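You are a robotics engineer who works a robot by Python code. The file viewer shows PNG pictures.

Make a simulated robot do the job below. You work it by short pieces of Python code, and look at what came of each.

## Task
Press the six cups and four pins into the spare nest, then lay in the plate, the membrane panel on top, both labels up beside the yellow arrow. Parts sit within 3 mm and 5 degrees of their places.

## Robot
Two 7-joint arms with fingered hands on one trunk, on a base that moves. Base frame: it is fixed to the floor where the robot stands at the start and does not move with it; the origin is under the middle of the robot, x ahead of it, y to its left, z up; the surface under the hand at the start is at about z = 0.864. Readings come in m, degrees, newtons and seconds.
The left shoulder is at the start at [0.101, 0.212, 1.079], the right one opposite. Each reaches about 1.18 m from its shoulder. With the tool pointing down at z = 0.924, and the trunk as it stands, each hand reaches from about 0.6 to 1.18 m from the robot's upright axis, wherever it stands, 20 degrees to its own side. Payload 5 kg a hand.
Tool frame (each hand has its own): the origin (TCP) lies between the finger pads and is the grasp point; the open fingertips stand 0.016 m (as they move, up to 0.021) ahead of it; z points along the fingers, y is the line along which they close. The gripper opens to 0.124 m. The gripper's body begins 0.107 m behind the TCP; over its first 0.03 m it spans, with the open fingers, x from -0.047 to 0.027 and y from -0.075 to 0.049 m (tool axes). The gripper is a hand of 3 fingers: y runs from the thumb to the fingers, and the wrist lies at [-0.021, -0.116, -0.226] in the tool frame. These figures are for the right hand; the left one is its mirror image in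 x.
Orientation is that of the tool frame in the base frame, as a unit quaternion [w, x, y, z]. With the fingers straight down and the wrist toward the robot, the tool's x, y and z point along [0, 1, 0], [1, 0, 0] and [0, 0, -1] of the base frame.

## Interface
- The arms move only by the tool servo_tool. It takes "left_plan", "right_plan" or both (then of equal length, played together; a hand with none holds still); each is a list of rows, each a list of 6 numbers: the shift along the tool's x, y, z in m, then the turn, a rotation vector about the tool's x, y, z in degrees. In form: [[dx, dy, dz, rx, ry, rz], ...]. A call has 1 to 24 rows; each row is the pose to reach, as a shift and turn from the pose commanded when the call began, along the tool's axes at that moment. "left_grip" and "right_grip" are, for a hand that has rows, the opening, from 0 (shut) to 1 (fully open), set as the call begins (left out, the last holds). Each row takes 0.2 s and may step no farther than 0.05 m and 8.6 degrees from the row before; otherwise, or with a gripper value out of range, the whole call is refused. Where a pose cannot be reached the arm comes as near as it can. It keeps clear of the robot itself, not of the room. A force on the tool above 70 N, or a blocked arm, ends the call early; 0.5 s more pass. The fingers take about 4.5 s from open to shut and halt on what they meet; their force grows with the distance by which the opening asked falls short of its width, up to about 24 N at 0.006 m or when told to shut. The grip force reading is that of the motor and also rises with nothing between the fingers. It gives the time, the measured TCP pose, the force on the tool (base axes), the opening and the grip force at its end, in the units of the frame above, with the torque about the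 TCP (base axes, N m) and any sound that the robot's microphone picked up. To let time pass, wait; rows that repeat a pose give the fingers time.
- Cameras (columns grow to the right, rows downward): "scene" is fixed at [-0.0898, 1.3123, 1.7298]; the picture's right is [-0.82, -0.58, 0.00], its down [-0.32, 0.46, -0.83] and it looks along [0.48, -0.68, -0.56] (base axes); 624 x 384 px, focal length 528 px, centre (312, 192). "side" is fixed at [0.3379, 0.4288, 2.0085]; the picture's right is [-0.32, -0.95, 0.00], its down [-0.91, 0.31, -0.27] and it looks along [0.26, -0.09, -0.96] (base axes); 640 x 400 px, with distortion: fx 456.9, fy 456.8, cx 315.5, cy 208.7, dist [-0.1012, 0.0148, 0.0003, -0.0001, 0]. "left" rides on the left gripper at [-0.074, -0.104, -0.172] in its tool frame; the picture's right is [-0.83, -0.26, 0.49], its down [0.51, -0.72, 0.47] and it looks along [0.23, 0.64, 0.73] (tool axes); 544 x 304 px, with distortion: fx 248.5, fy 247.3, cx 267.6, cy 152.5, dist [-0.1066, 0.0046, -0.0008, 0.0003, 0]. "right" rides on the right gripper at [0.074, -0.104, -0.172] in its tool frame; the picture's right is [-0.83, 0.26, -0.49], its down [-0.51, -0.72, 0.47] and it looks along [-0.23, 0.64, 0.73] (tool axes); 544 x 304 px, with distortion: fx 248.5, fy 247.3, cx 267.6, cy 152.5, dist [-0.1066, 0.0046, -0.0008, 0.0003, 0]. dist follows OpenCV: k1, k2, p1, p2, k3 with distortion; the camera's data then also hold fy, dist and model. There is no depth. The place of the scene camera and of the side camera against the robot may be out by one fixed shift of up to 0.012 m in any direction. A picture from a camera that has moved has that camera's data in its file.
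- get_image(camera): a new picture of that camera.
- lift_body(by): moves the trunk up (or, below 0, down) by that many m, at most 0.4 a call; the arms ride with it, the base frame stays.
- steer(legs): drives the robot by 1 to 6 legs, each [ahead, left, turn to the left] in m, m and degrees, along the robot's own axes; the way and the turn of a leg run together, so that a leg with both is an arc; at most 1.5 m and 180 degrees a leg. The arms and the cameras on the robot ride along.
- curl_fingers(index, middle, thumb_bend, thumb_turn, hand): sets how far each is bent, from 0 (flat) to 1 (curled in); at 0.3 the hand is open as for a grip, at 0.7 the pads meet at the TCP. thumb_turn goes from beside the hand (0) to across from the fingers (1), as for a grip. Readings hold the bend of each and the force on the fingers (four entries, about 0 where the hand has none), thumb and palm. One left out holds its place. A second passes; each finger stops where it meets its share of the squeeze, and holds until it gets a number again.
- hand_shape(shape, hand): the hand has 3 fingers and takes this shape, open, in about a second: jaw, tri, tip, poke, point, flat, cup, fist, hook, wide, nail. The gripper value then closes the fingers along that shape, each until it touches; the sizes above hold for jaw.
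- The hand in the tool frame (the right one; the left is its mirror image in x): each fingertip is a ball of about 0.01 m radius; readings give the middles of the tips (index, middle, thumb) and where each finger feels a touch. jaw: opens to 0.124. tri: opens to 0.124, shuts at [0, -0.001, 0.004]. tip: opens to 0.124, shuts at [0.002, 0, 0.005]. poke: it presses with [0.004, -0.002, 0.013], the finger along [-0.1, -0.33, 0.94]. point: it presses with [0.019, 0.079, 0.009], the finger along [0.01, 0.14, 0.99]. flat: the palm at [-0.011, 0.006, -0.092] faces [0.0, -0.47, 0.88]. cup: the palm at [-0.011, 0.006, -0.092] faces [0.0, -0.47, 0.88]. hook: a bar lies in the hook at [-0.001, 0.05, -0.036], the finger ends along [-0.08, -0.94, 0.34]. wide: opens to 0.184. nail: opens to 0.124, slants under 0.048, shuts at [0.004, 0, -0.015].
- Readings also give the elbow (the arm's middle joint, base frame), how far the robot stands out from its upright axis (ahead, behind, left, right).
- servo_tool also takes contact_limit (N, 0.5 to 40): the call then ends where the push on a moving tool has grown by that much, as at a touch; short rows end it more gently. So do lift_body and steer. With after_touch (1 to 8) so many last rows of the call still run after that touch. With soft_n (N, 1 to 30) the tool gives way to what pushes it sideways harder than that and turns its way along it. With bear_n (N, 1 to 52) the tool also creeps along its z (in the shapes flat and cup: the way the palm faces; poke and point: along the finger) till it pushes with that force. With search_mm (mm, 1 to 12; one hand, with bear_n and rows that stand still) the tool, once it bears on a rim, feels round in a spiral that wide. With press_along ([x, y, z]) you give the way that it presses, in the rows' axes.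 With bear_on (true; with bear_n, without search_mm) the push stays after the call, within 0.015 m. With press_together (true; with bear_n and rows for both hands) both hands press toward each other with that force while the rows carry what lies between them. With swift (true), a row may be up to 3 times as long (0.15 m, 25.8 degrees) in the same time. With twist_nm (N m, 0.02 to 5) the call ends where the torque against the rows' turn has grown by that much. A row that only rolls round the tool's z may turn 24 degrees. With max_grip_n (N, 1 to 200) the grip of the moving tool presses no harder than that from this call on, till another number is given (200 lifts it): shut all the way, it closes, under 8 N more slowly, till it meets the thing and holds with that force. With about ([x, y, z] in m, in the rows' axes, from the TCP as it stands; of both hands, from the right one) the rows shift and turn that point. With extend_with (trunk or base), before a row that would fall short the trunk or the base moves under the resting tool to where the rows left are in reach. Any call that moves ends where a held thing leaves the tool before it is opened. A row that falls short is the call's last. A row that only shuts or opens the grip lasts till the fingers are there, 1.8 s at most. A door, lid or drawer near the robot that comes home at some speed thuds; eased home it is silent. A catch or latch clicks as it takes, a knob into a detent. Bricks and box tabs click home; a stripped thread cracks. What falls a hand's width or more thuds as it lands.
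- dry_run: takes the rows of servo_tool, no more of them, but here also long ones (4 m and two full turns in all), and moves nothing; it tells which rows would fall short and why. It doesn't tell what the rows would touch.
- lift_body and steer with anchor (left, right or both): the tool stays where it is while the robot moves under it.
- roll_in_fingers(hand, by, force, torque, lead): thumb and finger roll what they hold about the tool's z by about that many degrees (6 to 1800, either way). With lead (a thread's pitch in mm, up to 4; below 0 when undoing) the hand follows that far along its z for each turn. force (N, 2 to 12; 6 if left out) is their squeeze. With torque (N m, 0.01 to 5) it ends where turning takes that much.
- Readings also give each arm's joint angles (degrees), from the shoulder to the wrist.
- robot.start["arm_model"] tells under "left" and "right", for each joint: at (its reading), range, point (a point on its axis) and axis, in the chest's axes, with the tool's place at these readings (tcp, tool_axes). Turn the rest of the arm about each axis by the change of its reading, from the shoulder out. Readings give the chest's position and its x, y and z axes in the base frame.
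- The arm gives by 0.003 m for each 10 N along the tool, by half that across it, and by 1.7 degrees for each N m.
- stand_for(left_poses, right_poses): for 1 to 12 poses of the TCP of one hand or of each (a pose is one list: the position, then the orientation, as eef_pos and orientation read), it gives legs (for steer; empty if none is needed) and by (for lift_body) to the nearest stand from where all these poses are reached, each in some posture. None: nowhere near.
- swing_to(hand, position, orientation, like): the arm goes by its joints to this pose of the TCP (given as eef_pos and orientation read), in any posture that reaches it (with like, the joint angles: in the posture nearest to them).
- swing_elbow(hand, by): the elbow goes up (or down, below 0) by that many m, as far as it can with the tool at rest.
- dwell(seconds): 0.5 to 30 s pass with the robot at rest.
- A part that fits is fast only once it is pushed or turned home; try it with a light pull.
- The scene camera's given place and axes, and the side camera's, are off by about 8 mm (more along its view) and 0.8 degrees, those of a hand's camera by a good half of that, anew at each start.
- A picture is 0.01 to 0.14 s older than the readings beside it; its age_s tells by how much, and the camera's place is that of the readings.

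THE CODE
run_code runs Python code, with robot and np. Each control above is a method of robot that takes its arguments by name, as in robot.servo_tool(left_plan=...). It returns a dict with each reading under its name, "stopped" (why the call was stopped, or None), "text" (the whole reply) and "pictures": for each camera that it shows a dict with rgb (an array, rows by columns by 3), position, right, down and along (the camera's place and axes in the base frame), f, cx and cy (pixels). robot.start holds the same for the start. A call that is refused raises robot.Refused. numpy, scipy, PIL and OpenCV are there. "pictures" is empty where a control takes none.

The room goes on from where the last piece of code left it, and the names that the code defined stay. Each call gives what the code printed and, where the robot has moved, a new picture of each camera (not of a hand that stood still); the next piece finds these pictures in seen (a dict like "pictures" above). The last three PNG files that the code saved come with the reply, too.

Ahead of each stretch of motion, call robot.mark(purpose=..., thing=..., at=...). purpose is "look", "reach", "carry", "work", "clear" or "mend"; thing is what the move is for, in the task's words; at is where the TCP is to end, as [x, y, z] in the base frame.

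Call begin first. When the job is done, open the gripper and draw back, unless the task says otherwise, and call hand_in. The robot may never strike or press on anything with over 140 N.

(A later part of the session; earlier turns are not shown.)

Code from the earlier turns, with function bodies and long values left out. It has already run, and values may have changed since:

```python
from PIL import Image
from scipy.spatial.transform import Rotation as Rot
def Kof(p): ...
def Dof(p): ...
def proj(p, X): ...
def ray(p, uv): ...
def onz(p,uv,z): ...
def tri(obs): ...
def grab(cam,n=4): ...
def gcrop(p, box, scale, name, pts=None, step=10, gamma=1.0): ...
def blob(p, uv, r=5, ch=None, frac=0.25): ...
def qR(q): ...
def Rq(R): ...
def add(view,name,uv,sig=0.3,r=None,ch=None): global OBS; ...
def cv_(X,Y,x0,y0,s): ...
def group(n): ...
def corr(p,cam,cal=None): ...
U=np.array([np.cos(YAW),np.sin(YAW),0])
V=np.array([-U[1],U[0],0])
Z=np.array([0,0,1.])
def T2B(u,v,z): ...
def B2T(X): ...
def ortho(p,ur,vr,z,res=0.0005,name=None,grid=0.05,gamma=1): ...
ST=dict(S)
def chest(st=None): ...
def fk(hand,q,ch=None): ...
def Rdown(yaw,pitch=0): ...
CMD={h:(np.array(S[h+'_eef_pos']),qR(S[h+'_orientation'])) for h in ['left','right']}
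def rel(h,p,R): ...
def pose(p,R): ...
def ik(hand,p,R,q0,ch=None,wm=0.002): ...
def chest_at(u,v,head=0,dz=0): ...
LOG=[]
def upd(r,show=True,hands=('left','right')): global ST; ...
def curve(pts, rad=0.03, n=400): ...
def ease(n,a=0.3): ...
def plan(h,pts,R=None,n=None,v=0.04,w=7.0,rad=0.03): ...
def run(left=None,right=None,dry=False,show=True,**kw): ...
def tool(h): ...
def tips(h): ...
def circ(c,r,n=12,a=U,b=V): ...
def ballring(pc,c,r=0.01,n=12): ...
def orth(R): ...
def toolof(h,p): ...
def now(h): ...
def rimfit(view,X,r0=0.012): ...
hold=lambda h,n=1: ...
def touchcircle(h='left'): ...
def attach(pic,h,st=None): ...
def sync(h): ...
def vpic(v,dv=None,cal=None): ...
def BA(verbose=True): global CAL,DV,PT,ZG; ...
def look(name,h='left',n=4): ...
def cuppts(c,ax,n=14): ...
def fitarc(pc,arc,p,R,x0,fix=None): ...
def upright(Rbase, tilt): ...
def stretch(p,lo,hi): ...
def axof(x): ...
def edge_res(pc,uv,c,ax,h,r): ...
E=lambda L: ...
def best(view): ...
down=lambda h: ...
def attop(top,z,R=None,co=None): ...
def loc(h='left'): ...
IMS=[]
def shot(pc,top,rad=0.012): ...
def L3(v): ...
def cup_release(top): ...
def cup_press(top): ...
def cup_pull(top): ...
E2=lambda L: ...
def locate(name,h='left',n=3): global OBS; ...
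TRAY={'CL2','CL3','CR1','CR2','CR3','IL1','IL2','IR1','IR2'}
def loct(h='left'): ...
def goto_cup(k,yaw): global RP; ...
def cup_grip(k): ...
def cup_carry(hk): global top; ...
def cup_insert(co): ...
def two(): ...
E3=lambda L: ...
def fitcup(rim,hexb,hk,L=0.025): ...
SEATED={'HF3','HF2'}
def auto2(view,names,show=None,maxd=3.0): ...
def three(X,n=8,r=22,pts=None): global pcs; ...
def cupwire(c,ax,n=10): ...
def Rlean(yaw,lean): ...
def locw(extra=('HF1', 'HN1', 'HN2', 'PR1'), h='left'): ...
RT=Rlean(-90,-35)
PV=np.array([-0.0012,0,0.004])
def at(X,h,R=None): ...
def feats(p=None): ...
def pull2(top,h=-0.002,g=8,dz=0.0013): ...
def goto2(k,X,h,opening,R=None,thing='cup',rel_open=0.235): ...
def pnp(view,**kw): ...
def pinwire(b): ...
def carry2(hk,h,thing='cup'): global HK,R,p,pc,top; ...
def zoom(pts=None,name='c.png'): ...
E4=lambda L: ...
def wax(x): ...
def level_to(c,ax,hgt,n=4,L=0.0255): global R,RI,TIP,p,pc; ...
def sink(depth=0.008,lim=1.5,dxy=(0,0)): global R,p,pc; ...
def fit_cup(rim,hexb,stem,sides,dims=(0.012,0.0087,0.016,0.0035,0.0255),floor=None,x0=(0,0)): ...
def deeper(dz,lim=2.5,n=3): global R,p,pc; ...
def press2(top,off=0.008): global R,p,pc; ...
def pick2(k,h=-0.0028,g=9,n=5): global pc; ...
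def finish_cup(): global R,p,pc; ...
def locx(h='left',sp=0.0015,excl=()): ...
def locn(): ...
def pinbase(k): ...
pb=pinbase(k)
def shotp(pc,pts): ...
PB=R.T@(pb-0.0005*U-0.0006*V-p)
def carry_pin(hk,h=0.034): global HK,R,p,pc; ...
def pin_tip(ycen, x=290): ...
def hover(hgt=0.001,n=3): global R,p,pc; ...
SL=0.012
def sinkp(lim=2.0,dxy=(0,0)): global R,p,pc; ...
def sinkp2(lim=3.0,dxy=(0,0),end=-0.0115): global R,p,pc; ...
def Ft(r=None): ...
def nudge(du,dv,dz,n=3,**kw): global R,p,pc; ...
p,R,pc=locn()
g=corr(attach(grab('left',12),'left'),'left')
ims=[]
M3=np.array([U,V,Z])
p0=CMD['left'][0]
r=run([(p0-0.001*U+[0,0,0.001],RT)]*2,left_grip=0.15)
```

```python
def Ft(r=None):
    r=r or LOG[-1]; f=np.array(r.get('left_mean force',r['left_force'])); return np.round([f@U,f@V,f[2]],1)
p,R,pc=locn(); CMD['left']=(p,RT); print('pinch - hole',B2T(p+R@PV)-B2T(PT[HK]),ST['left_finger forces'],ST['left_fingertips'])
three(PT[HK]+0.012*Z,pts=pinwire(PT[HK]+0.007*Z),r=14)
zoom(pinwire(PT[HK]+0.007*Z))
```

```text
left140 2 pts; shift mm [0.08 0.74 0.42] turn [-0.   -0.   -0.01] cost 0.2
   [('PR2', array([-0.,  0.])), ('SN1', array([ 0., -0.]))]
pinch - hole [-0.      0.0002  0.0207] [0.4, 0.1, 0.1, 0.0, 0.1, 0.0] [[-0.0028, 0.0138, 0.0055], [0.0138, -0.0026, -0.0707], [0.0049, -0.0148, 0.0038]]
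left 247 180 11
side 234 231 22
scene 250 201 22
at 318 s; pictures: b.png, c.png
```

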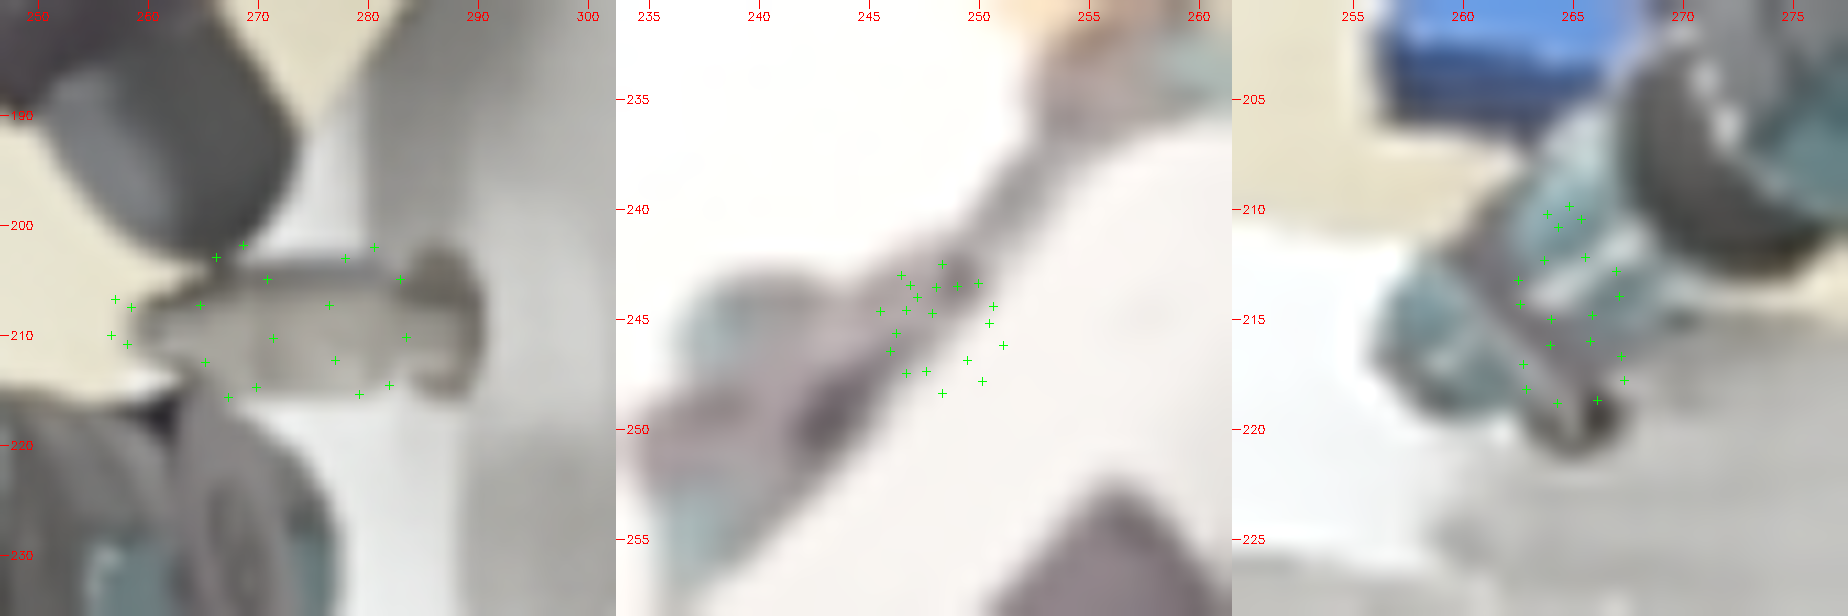

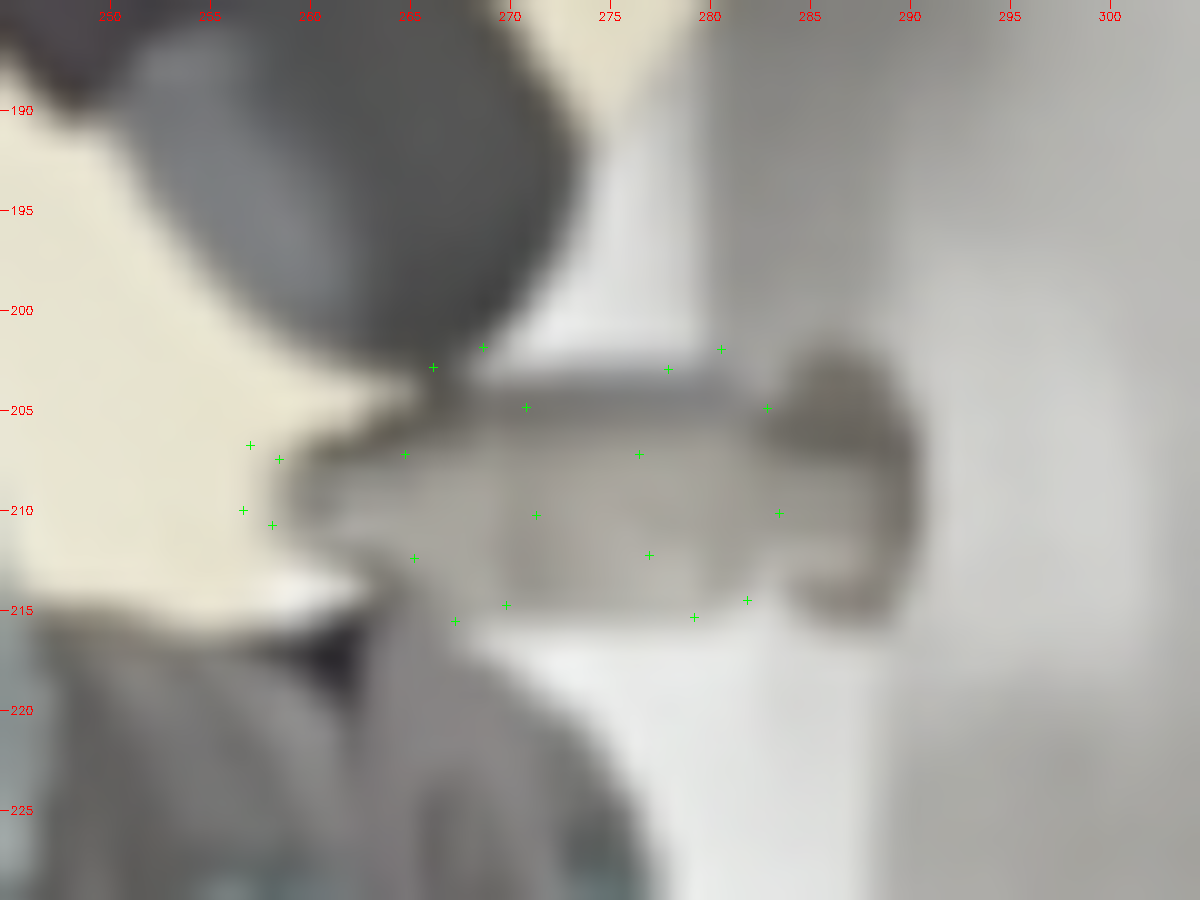

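```python
robot.mark(purpose='work',thing='pin',at=L3(at(PT[HK],0.022)))
p0=CMD['left'][0]+0.0006*V
r=run([(p0,RT)]*5,left_grip=0,max_grip_n=10); print(Ft(r),ST['left_fingertips'],ST['left_finger forces'])
p,R,pc=locn(); print('pinch - hole',B2T(p+R@PV)-B2T(PT[HK])); shotp(pc,pinwire(PT[HK]+0.007*Z))
r=run([(p0+0.002*Z,RT)]*3); print(Ft(r),ST['left_fingertips'],ST['left_finger forces'])
p,R,pc=locn(); print('pinch - hole',B2T(p+R@PV)-B2T(PT[HK])); shotp(pc,pinwire(PT[HK]+0.007*Z))
zoom(pinwire(PT[HK]+0.007*Z))
```

```text
t 319.6 stopped None
  left T [-0.001  -0.1444  0.9406] err mm [ 0.  -1.6  1. ] rot [-0.35 -0.06  0.14] F [0.4, 1.3, 0.7] w 0.0083 g 10.2
   left_mean force : [0.02, 0.53, 0.29]
   left_touch : [[-0.0034, 0.0054, 0.0071], None, [-0.0017, -0.006, 0.0063]]
   right_mean force : [-0.12, -0.12, -0.21]
   left joints allow a turn about the tool's z of : [170.0, -20.0]
[0.2 0.5 0.3] [[-0.0026, 0.0115, 0.0047], [0.012, -0.0041, -0.07], [0.0, -0.0139, 0.0028]] [7.7, 0.1, 0.0, 0.0, 8.3, 0.0]
left141 2 pts; shift mm [-0.31  0.8  -0.47] turn [ 0.   -0.01 -0.03] cost 0.3
   [('PR2', array([-0.,  0.])), ('SN1', array([-0.1, -0. ]))]
pinch - hole [-0.0005  0.0002  0.0212]
t 320.5 stopped None
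  left T [-0.0008 -0.1443  0.9411] err mm [ 0.2 -1.4 -0.5] rot [-0.2   0.08 -0.03] F [-0.1, -1.3, -3.5] w 0.0081 g 9.8
   left_mean force : [-0.15, -0.33, -2.33]
   left_touch : [[-0.0026, 0.0062, 0.0074], None, [-0.0021, -0.0064, 0.0056]]
   right_mean force : [-0.21, -0.05, -0.15]
   left joints allow a turn about the tool's z of : [170.0, -20.0]
[-0.3 -0.3 -2.3] [[-0.0026, 0.0115, 0.0047], [0.0121, -0.0025, -0.0703], [0.0, -0.0139, 0.0028]] [7.3, 0.0, 0.0, 0.0, 7.0, 0.0]
left142 2 pts; shift mm [-0.46  0.76 -0.27] turn [ 0.   -0.    0.01] cost 0.3
   [('PR2', array([-0., -0.])), ('SN1', array([ 0.2, -0. ]))]
pinch - hole [-0.0005  0.0003  0.0219]
at 321 s; pictures: scene, left, side, a.png, c.png
```

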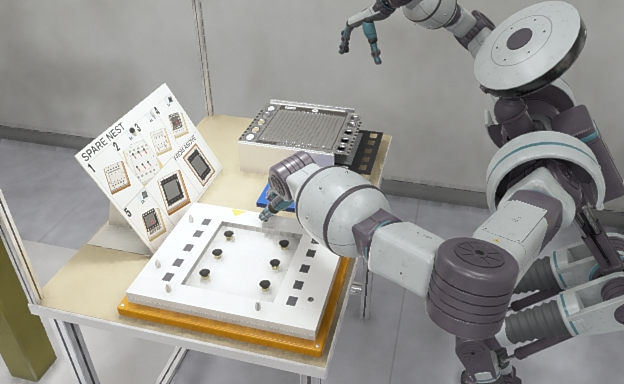

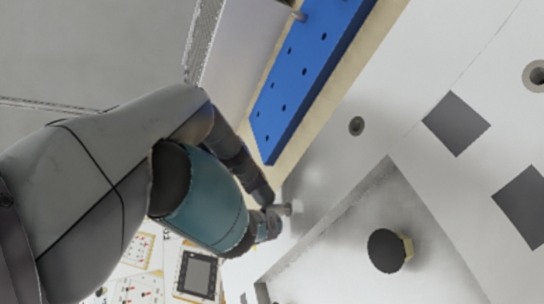

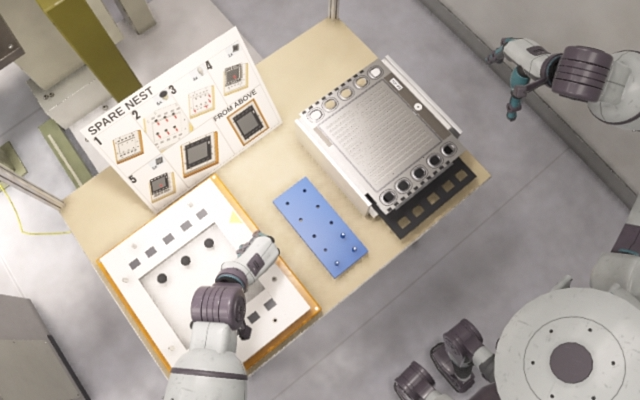

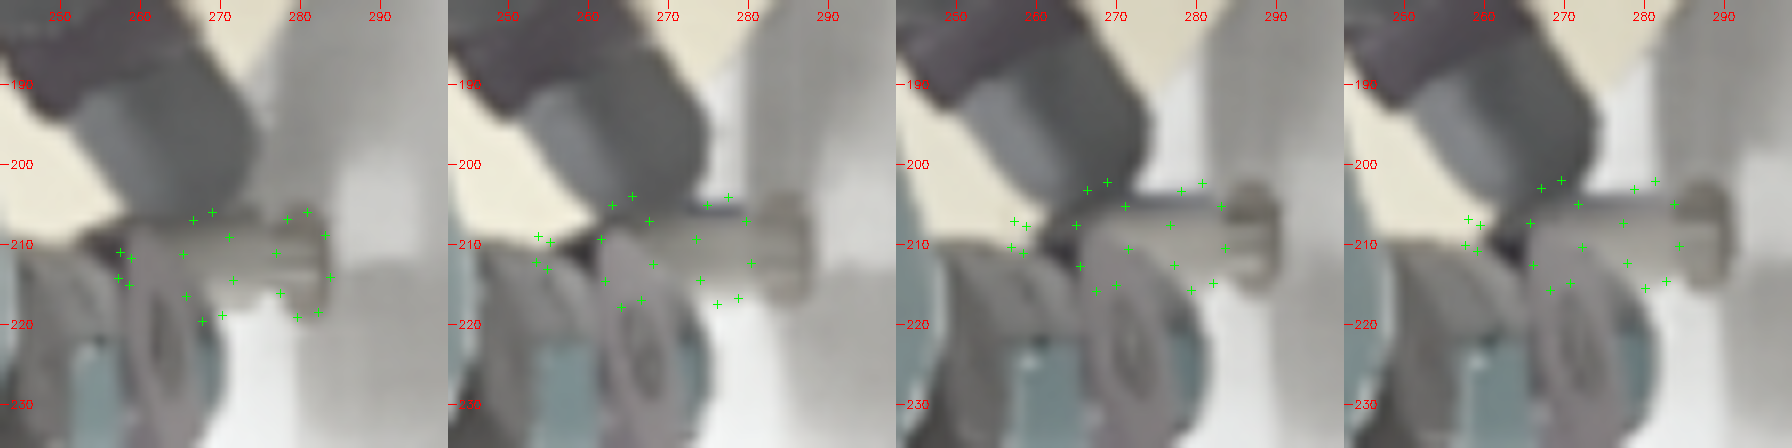

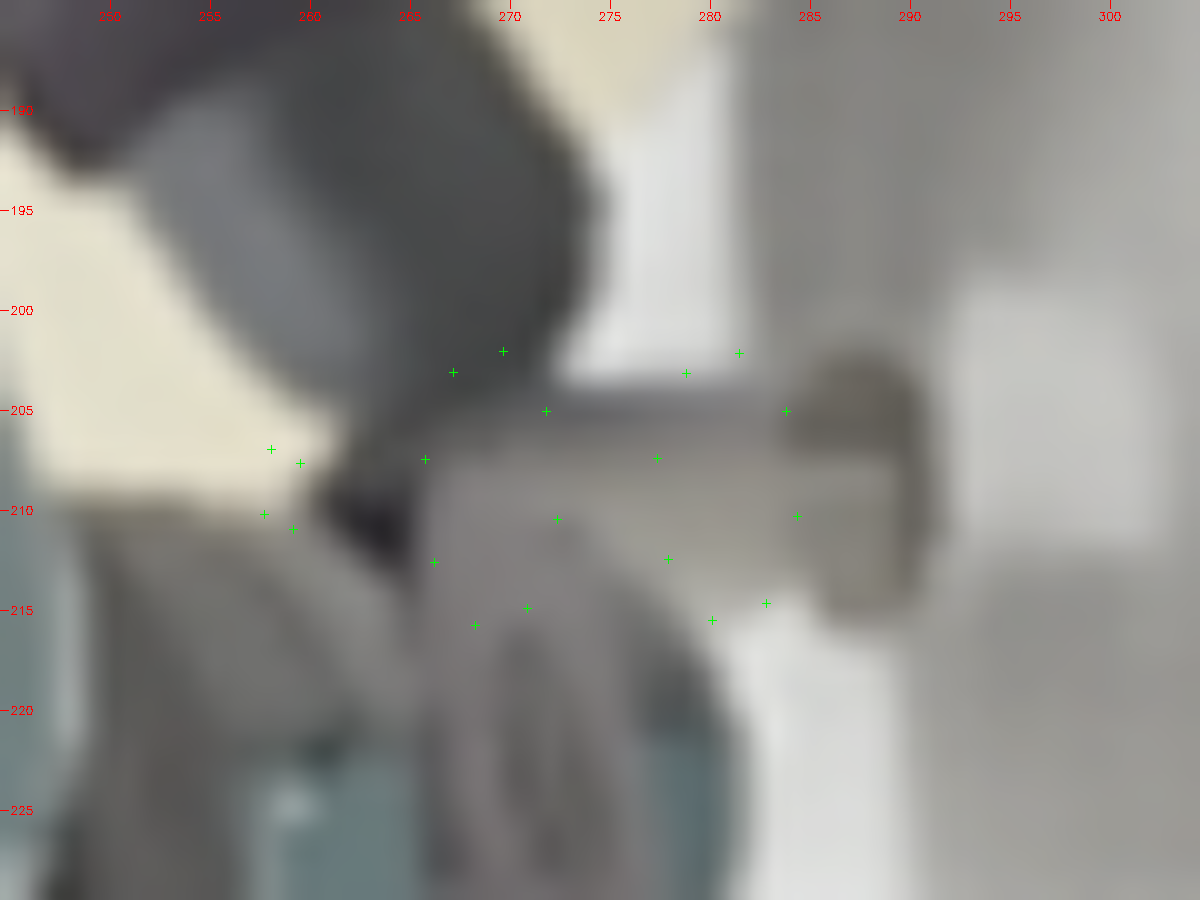

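```python
p0=CMD['left'][0]-0.0016*Z; axp=p0+RT@np.array([-0.0022,-0.0005,0.0065])
def tw(a,dz):
    Q=Rot.from_rotvec([0,0,np.radians(a)]).as_matrix(); return (axp+Q@(p0-axp)-dz*Z,Q@RT)
pl=[tw(0,0),tw(0,0.003),tw(2,0.006),tw(6,0.009),tw(11,0.010),tw(16,0.0105),tw(18,0.011),tw(18,0.011),tw(18,0.011)]
if 'short' not in run(pl,dry=True)['text']:
    r=run(pl,left_grip=0,max_grip_n=20); print(Ft(r),ST['left_fingertips'],ST['left_finger forces'])
    p,R,pc=locn(); print('pinch - hole',B2T(p+R@PV)-B2T(PT[HK])); zoom(pinwire(PT[HK]+0.007*Z))
```

```text
every row is in reach
left fingertips at the last pose, as now bent (base frame): [[0.596, 0.501, 0.924], [0.563, 0.494, 0.994], [0.581, 0.522, 0.927]]
t 322.4 stopped None
  left T [-0.0016 -0.1464  0.9373] err mm [-0.3 -3.3  8.3] rot [-0.11 -0.37 -0.17] F [-1.7, -1.5, 12.3] w 0.0076 g 19.9
   left_mean force : [-0.94, -1.65, 12.79]
   left_touch : [[-0.002, 0.004, 0.0065], None, [-0.0006, -0.0059, 0.0056]]
   right_mean force : [-0.17, 0.1, -0.25]
   left joints allow a turn about the tool's z of : [190.0, -160.0]
[-1.5 -1.2 12.8] [[-0.0039, 0.011, 0.0052], [0.0126, -0.0015, -0.0712], [0.0019, -0.0128, 0.0012]] [18.4, 0.1, 0.0, 0.0, 19.2, 0.0]
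left143 2 pts; shift mm [-1.06  0.51  0.49] turn [-0.01 -0.    0.01] cost 0.5
   [('PR2', array([-0.1,  0. ])), ('SN1', array([ 0.2, -0. ]))]
pinch - hole [-0.002  -0.0014  0.0189]
at 322 s; pictures: scene, left, side, c.png
```

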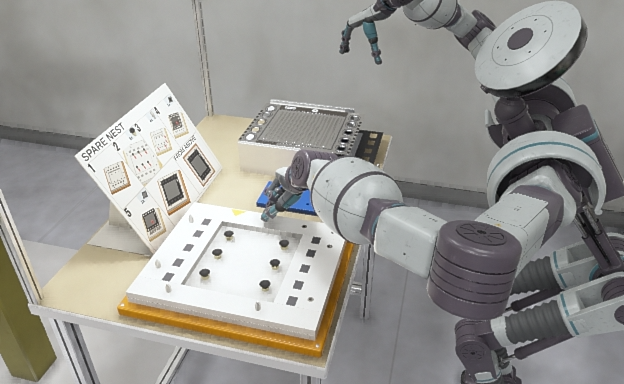

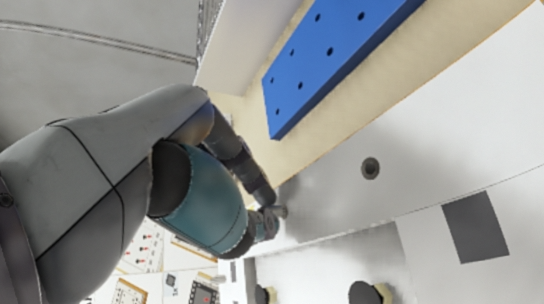

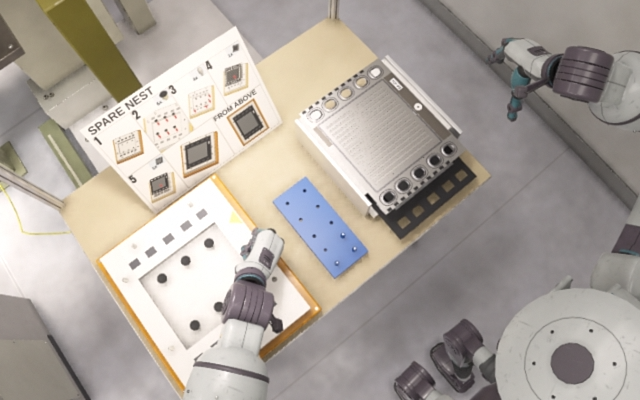

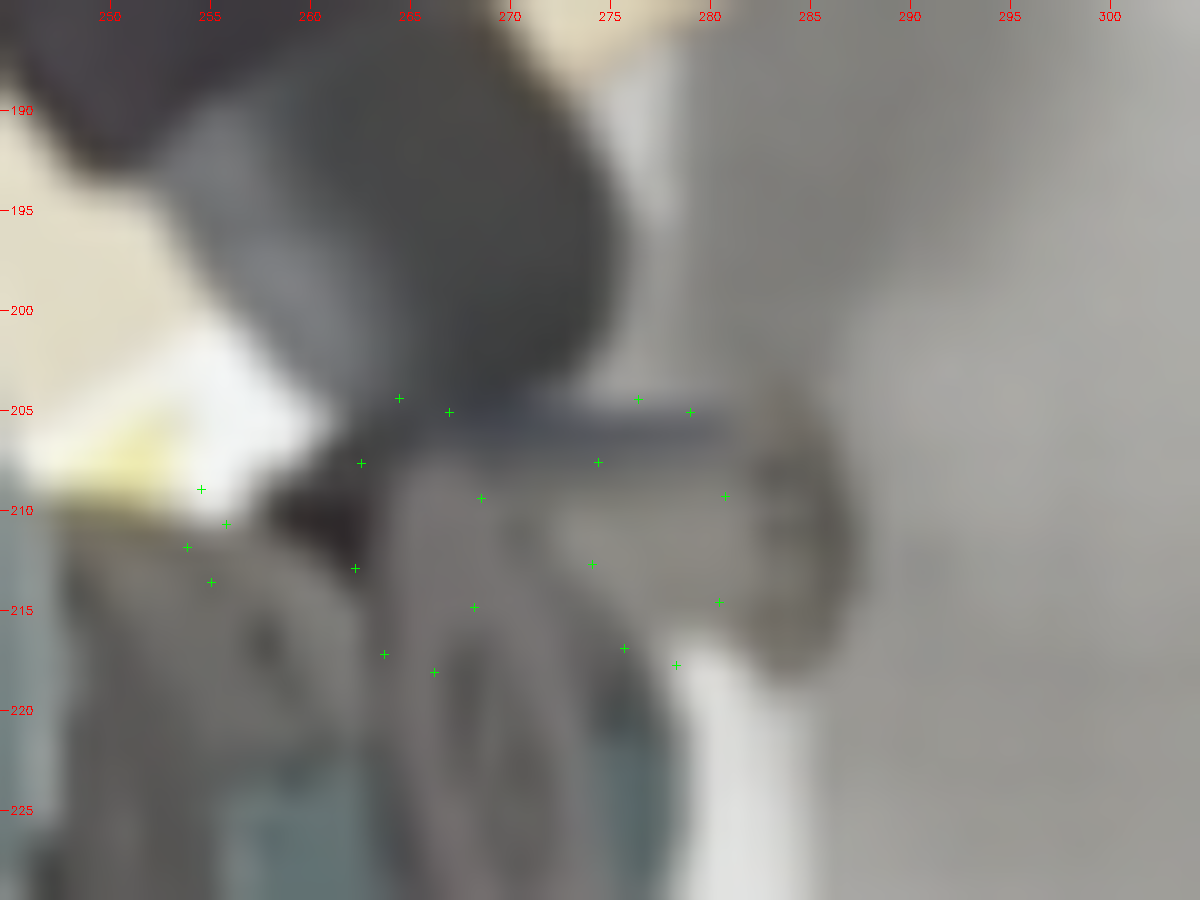

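```python
axp=axp-0.0005*U-0.0005*V; p0=p0-0.0005*U-0.0005*V
pl=[tw(a,z*0.001) for a,z in((16,13),(11,14),(5,15),(-1,16),(-7,17),(-11,17.5),(-12,18),(-12,18),(-12,18))]
if 'short' not in run(pl,dry=True)['text']:
    r=run(pl); print(Ft(r),ST['left_fingertips'],ST['left_finger forces'],M3@ST['left_wrist_torque'])
    p,R,pc=locn(); print('pinch - hole',B2T(p+R@PV)-B2T(PT[HK])); zoom(pinwire(PT[HK]))
```

```text
every row is in reach
left fingertips at the last pose, as now bent (base frame): [[0.589, 0.5, 0.916], [0.557, 0.508, 0.988], [0.588, 0.524, 0.922]]
t 324.3 stopped None
  left T [-0.0035 -0.1426  0.9329] err mm [-2.5 -0.4 10.9] rot [ 0.02 -0.85  0.37] F [-4.0, 3.9, 17.7] w 0.0069 g 19.8
   left_mean force : [-4.45, 3.9, 18.35]
   left_touch : [[-0.0023, 0.006, 0.0072], None, [0.0001, -0.0063, 0.0067]]
   right_mean force : [0.44, 0.01, 0.09]
   left joints allow a turn about the tool's z of : [160.0, -30.0]
   heard : snap
[-2.8  5.2 18.4] [[-0.0032, 0.0118, 0.0052], [0.0126, -0.0015, -0.0712], [0.0008, -0.0131, 0.0022]] [17.3, 0.1, 0.0, 0.0, 25.8, 0.1] [ 0.0282 -0.0103  0.14  ]
left144 2 pts; shift mm [-0.26 -0.   -0.41] turn [-0.01 -0.02 -0.04] cost 0.3
   [('PR2', array([0. , 0.1])), ('SN1', array([-0.2, -0.1]))]
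pinch - hole [-0.0032  0.001   0.0136]
at 324 s; pictures: scene, left, side, c.png
```

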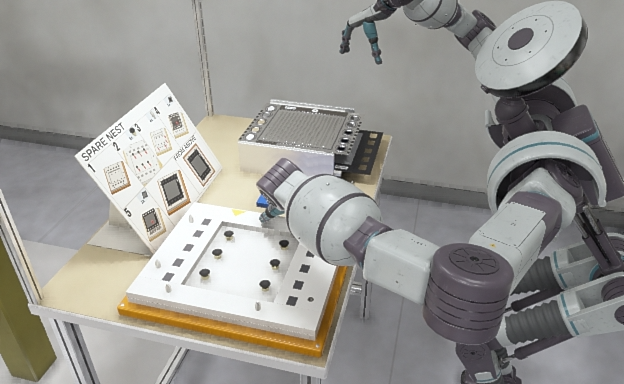

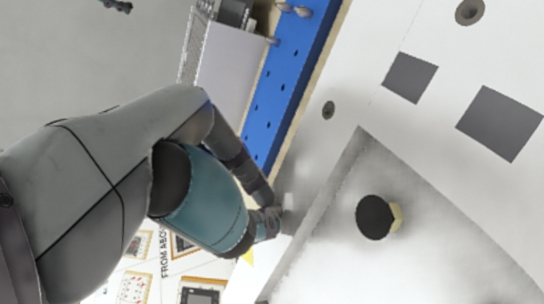

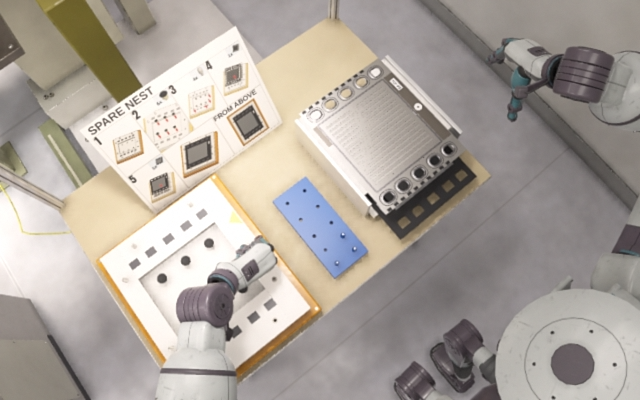

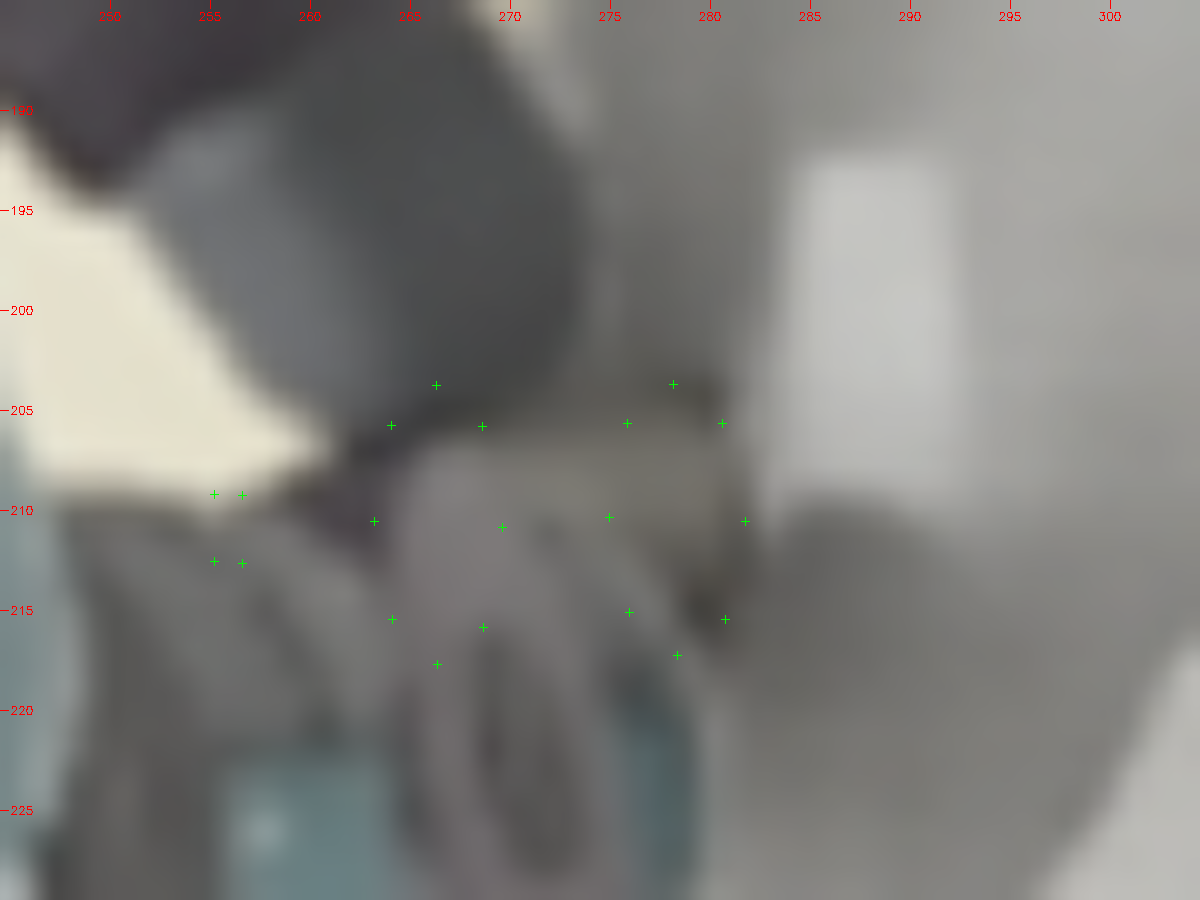

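```python
def unload_pull(kz=1.75):
    global p,R,pc
    p1,R1=CMD['left']; F=Ft()
    p2=p1+0.001*((F[0]/3.0-F[2]*0.04)*U+(F[1]/3.0-F[2]*0.05)*V+(F[2]-2)/kz*Z)
    r=run([((p1+p2)/2,R1)]+[(p2,R1)]*3,left_grip=0,max_grip_n=12,show=False); F=Ft(r); print('unloaded',F,r.get('heard'))
    p3=p2+0.001*(F[0]/3.0*U+F[1]/3.0*V+(F[2]+2.0)/1.5*Z)
    r2=run([(p3,R1)]*3,show=False); F=Ft(r2); print('pull',F,r2.get('heard'),ST['left_finger forces'])
    p,R,pc=locn(); print('pinch - hole',B2T(p+R@PV)-B2T(PT[HK])); zoom(pinwire(PT[HK]))
    CMD['left']=(p+0.001*Z,R1)
    return 'pop' not in str(r.get('heard'))+str(r2.get('heard')) and F[2]<-1.0
print(unload_pull())
```

```text
unloaded [-0.7  2.7  3.6] None
pull [-1.3  0.1  0. ] None [9.1, 0.0, 0.1, 0.0, 8.7, 0.0]
left145 2 pts; shift mm [0.04 0.31 0.95] turn [-0.03 -0.04 -0.1 ] cost 2.2
   [('PR2', array([0.1, 0.3])), ('SN1', array([-0.3, -0.6]))]
pinch - hole [-0.0035  0.0005  0.015 ]
False
at 326 s; pictures: scene, side, c.png
```

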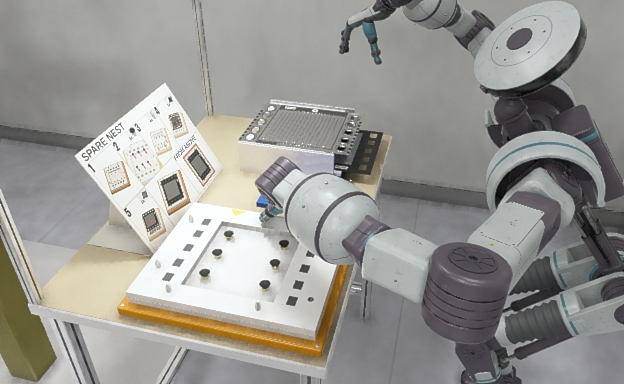

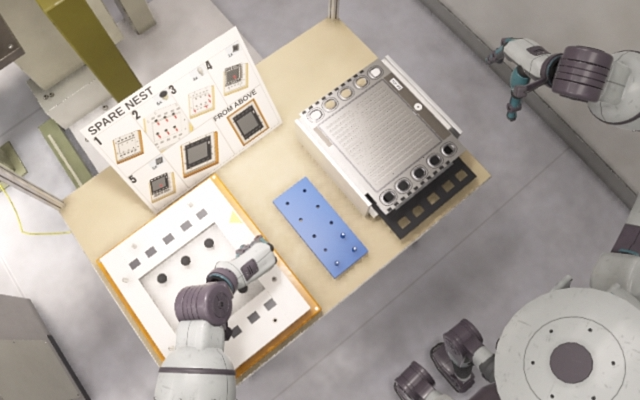

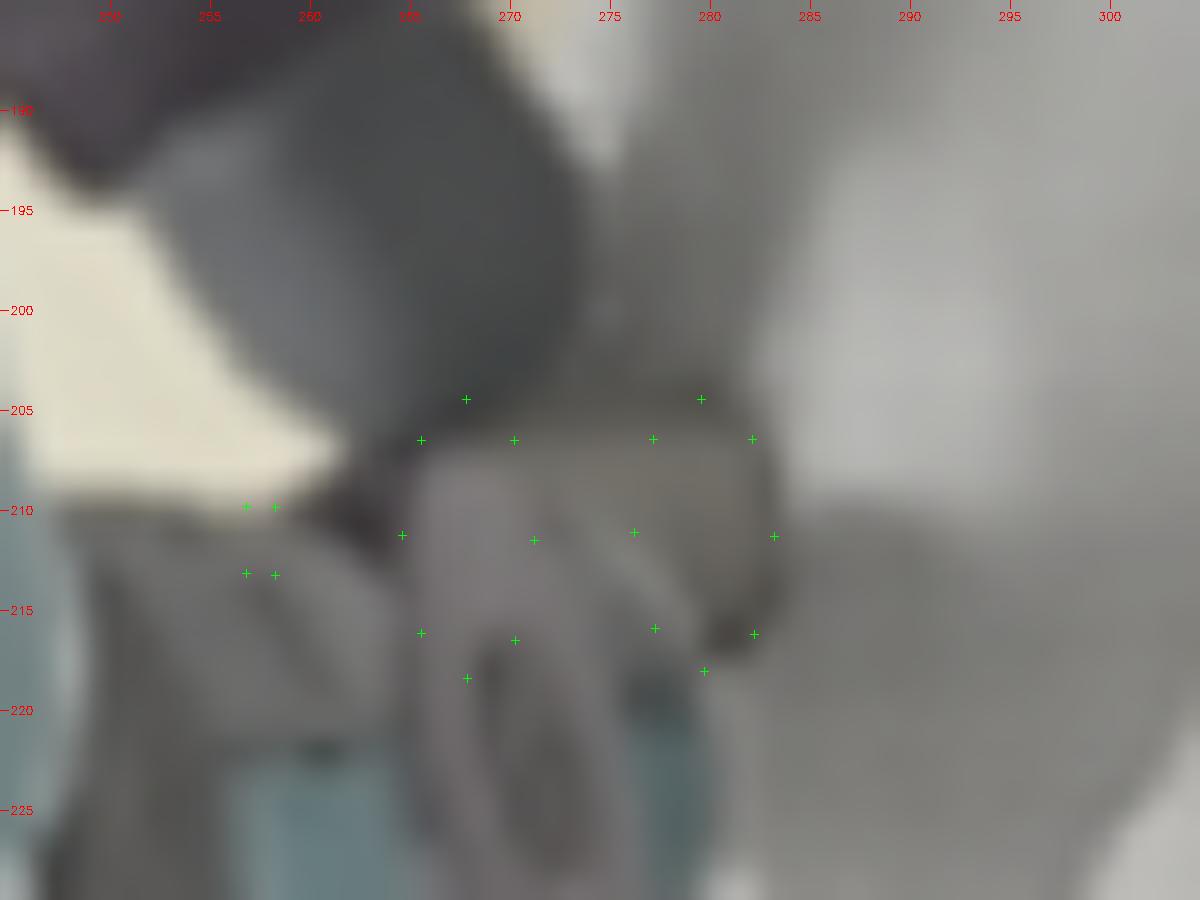

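```python
p1,R1=CMD['left']
r=run([(p1+0.0015*Z,R1)]*3,show=False); print(Ft(r),r.get('heard'),ST['left_finger forces'])
p,R,pc=locn(); print('pinch - hole',B2T(p+R@PV)-B2T(PT[HK])); zoom(pinwire(PT[HK])); CMD['left']=(p+0.001*Z,R1)
```

```text
[-1.8 -0.1  0.4] None [4.0, 0.0, 0.1, 0.0, 2.6, 0.0]
left146 2 pts; shift mm [-0.12  1.27  0.23] turn [-0.01 -0.02 -0.03] cost 0.6
   [('PR2', array([-0. ,  0.1])), ('SN1', array([ 0. , -0.2]))]
pinch - hole [-0.0033  0.0009  0.0183]
at 327 s; pictures: scene, left, side, c.png
```

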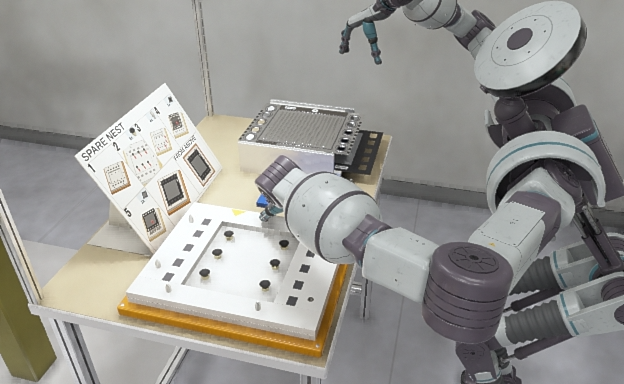

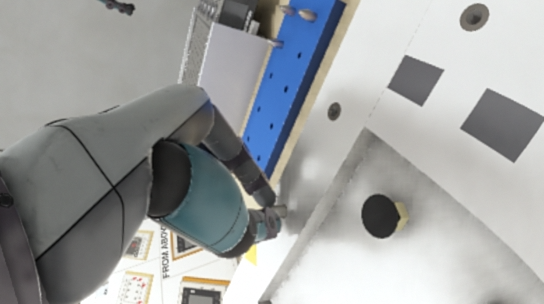

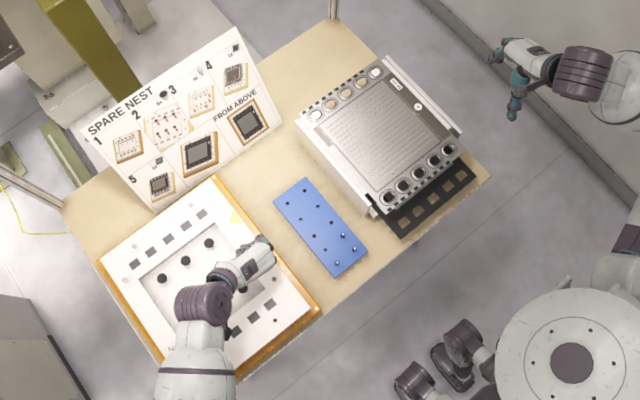

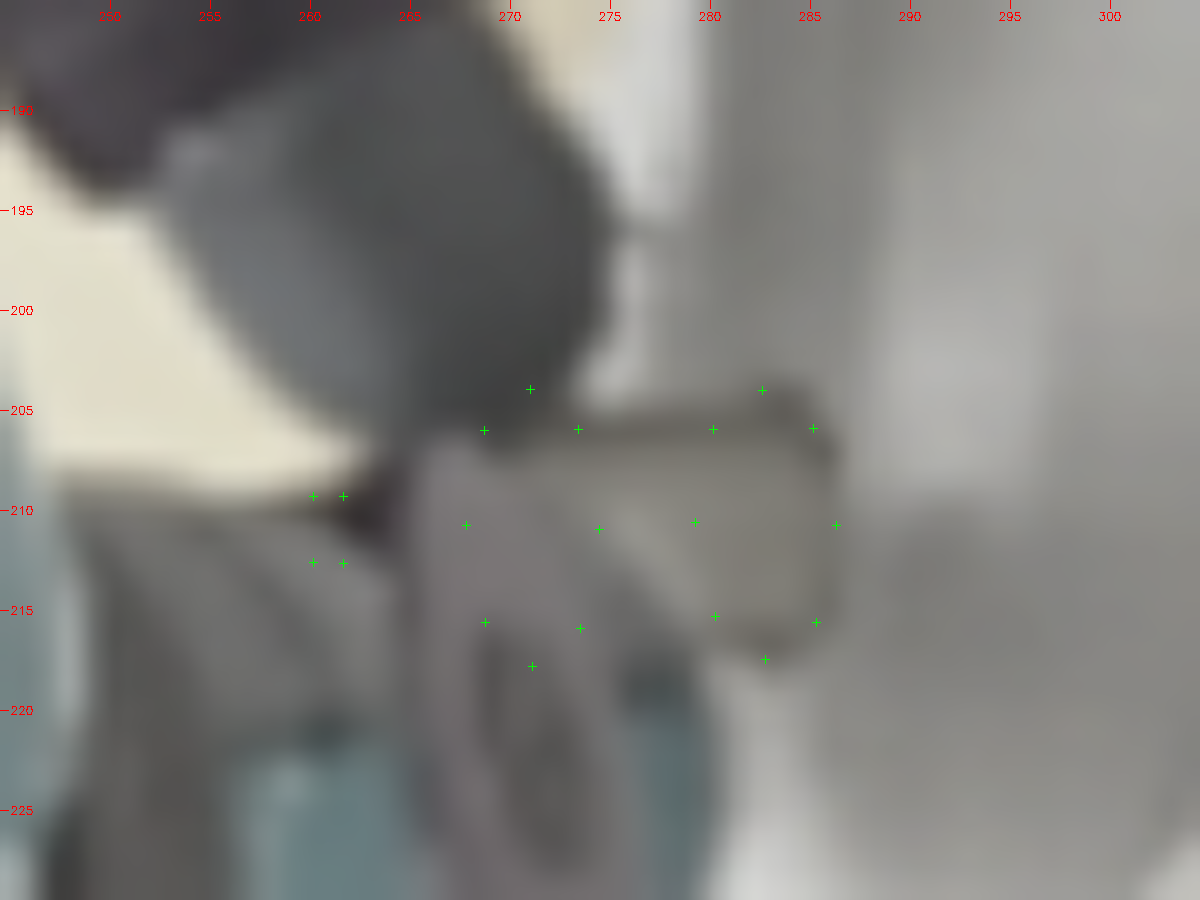

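```python
SEATED.add('PR1')
ok=goto2('IR1',PT['IR1'],0.012,0.2,thing='pin',rel_open=0.2)
p,R,pc=loct(); CMD['left']=(p,RT)
def trayview():
    gcrop(pc,(260,150,350,230),13,'c.png',proj(pc,sum([pinwire(pinbase(k)) for k in TRAY],[])),step=10,gamma=0.8)
trayview()
```

```text
every row is in reach
left fingertips at the last pose, as now bent (base frame): [[0.558, 0.263, 0.908], [0.526, 0.279, 0.968], [0.542, 0.305, 0.91]]
t 331.4 stopped None
  left T [-0.1166 -0.344   0.9125] err mm [ 0.1  0.1 -1. ] rot [-0.09 -0.12 -0.26] F [0.4, -0.3, -0.4] w 0.0265 g 0.0
   left joints allow a turn about the tool's z of : [10.0, -20.0]
  left147 ['IL2'] reading off by [-0.5  0.9 -0.6]
at 331 s; pictures: scene, left, side, c.png
```

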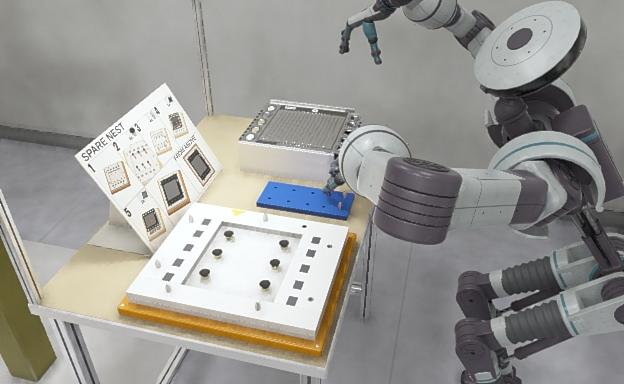

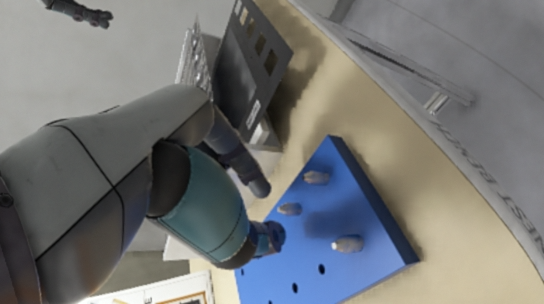

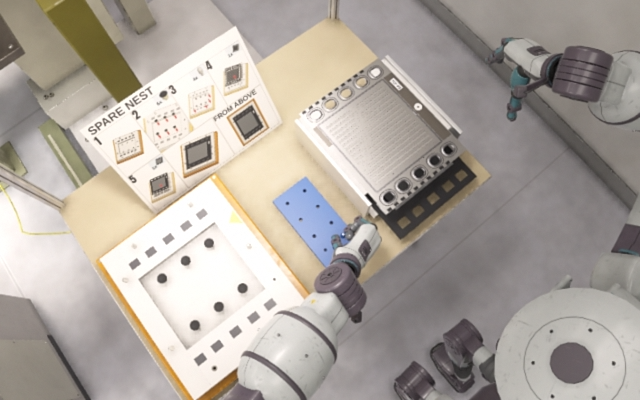

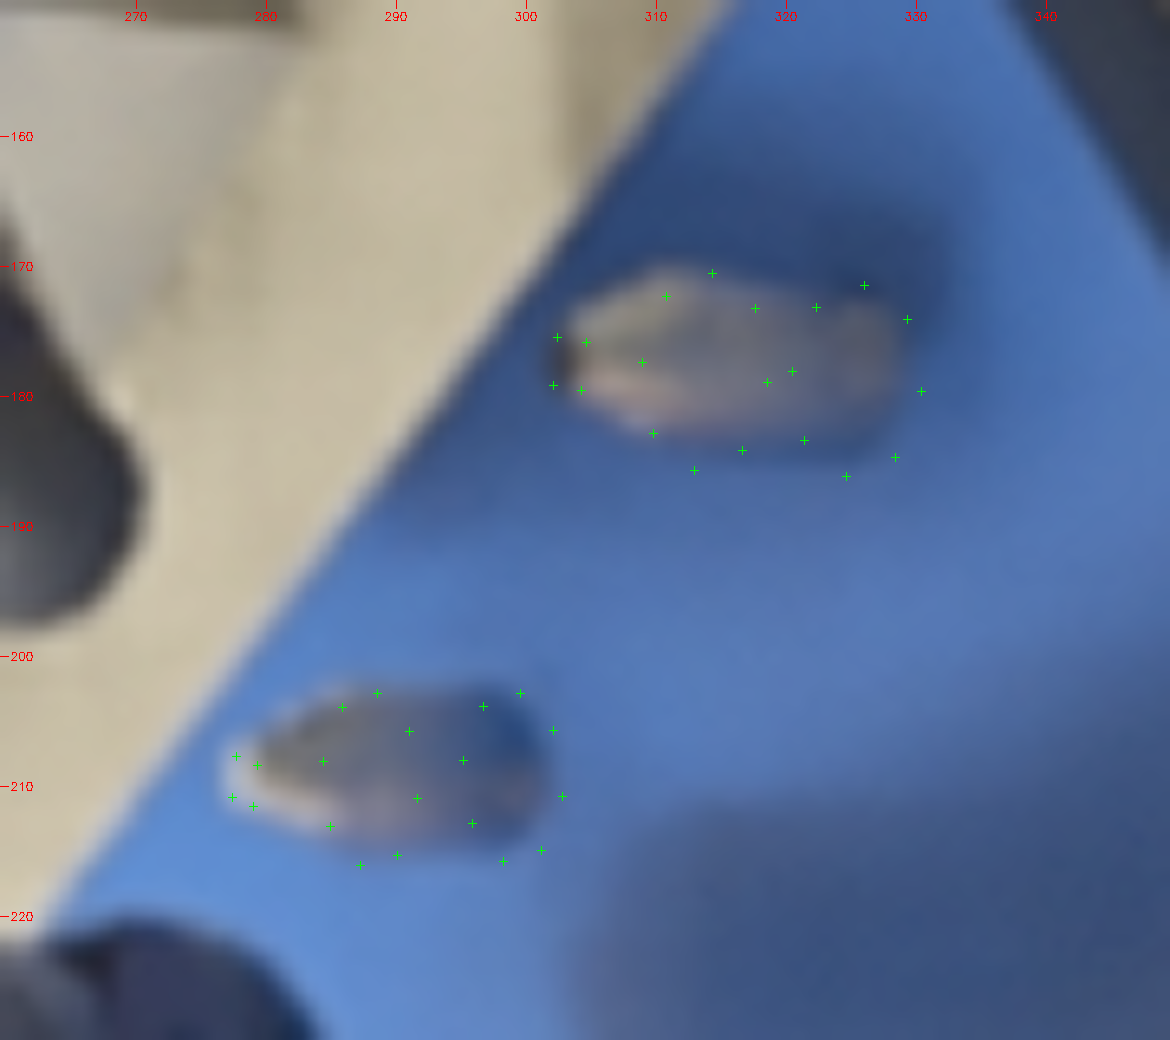

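```python
def pick_pin(k,du=-0.0005):
    global p,R,pc,pb,PB
    pb=pinbase(k)
    run(plan('left',[at(pb+du*U,0.0147)],RT,n=3),show=False)
    T0=set(TRAY); TRAY.clear()
    p,R,pc=loct(); IMS.clear(); shotp(pc,pinwire(pb)); print('pinch - base',B2T(p+R@PV)-B2T(pb))
    run(hold('left',2),left_grip=0,max_grip_n=10); print(ST['left_fingertips'],ST['left_finger forces'])
    p,R,pc=loct(); shotp(pc,pinwire(pb)); print('pinch - base',B2T(p+R@PV)-B2T(pb))
    TRAY.update(T0-{k}); PB=R.T@(pb-(p+CMD['left'][0])/2)
    return ST['left_finger forces'][0]>4
p=p+0.0003*U+0.0005*V-0.0005*Z; CMD['left']=(p,RT)
if pick_pin('IR1'):
    print(carry_pin('PR2',0.030)); zoom(pinwire(p+R@PB)+circ(p+R@PB-SL*Z,0.003,6)); print(ST['left_touch'],ST['left_fingertips'])
```

```text
left148 [] reading off by [0. 0. 0.]
pinch - base [-0.0002 -0.0005  0.0149]
t 334.3 stopped None
  left T [-0.1171 -0.3446  0.8949] err mm [ 0.3 -0.4  0.5] rot [-0.11 -0.23 -0.16] F [0.0, -0.1, 0.8] w 0.0111 g 9.6
   left_mean force : [0.07, -0.12, 0.15]
   left_touch : [[-0.0033, 0.0046, 0.0052], None, [-0.0009, -0.0072, 0.0062]]
   right_mean force : [-0.08, 0.07, 0.16]
   left joints allow a turn about the tool's z of : [10.0, -20.0]
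[[-0.0027, 0.0121, 0.0039], [0.0124, -0.0035, -0.0665], [0.0006, -0.0159, 0.0025]] [7.1, 0.0, 0.1, 0.0, 6.9, 0.0]
  left149 [] reading off by [ 0. -0. -0.]
pinch - base [-0.0004 -0.0005  0.0152]
every row is in reach
left fingertips at the last pose, as now bent (base frame): [[0.498, 0.466, 0.944], [0.467, 0.472, 1.01], [0.49, 0.492, 0.946]]
t 337.1 stopped None
  left T [-0.1003 -0.1433  0.9489] err mm [ 0.3  0.2 -0. ] rot [-0.11 -0.23 -0.16] F [0.8, -0.1, 0.1] w 0.0112 g 9.4
   left_touch : [[-0.003, 0.0055, 0.0059], None, [-0.0017, -0.0065, 0.006]]
   left joints allow a turn about the tool's z of : [180.0, -50.0]
[7.3, 0.1, 0.0, 0.1, 7.1, 0.1]
left150 2 pts; shift mm [-1.11  1.11 -1.74] turn [-0.   -0.01 -0.04] cost 1.6
   [('PN1', array([-0.1, -0.1])), ('SN1', array([0.2, 0.1]))]
True
[[-0.003, 0.0055, 0.0059], None, [-0.0017, -0.0065, 0.006]] [[-0.0027, 0.0121, 0.0039], [0.013, -0.0024, -0.0708], [-0.001, -0.0151, 0.0028]]
at 337 s; pictures: scene, left, side, a.png, c.png
```

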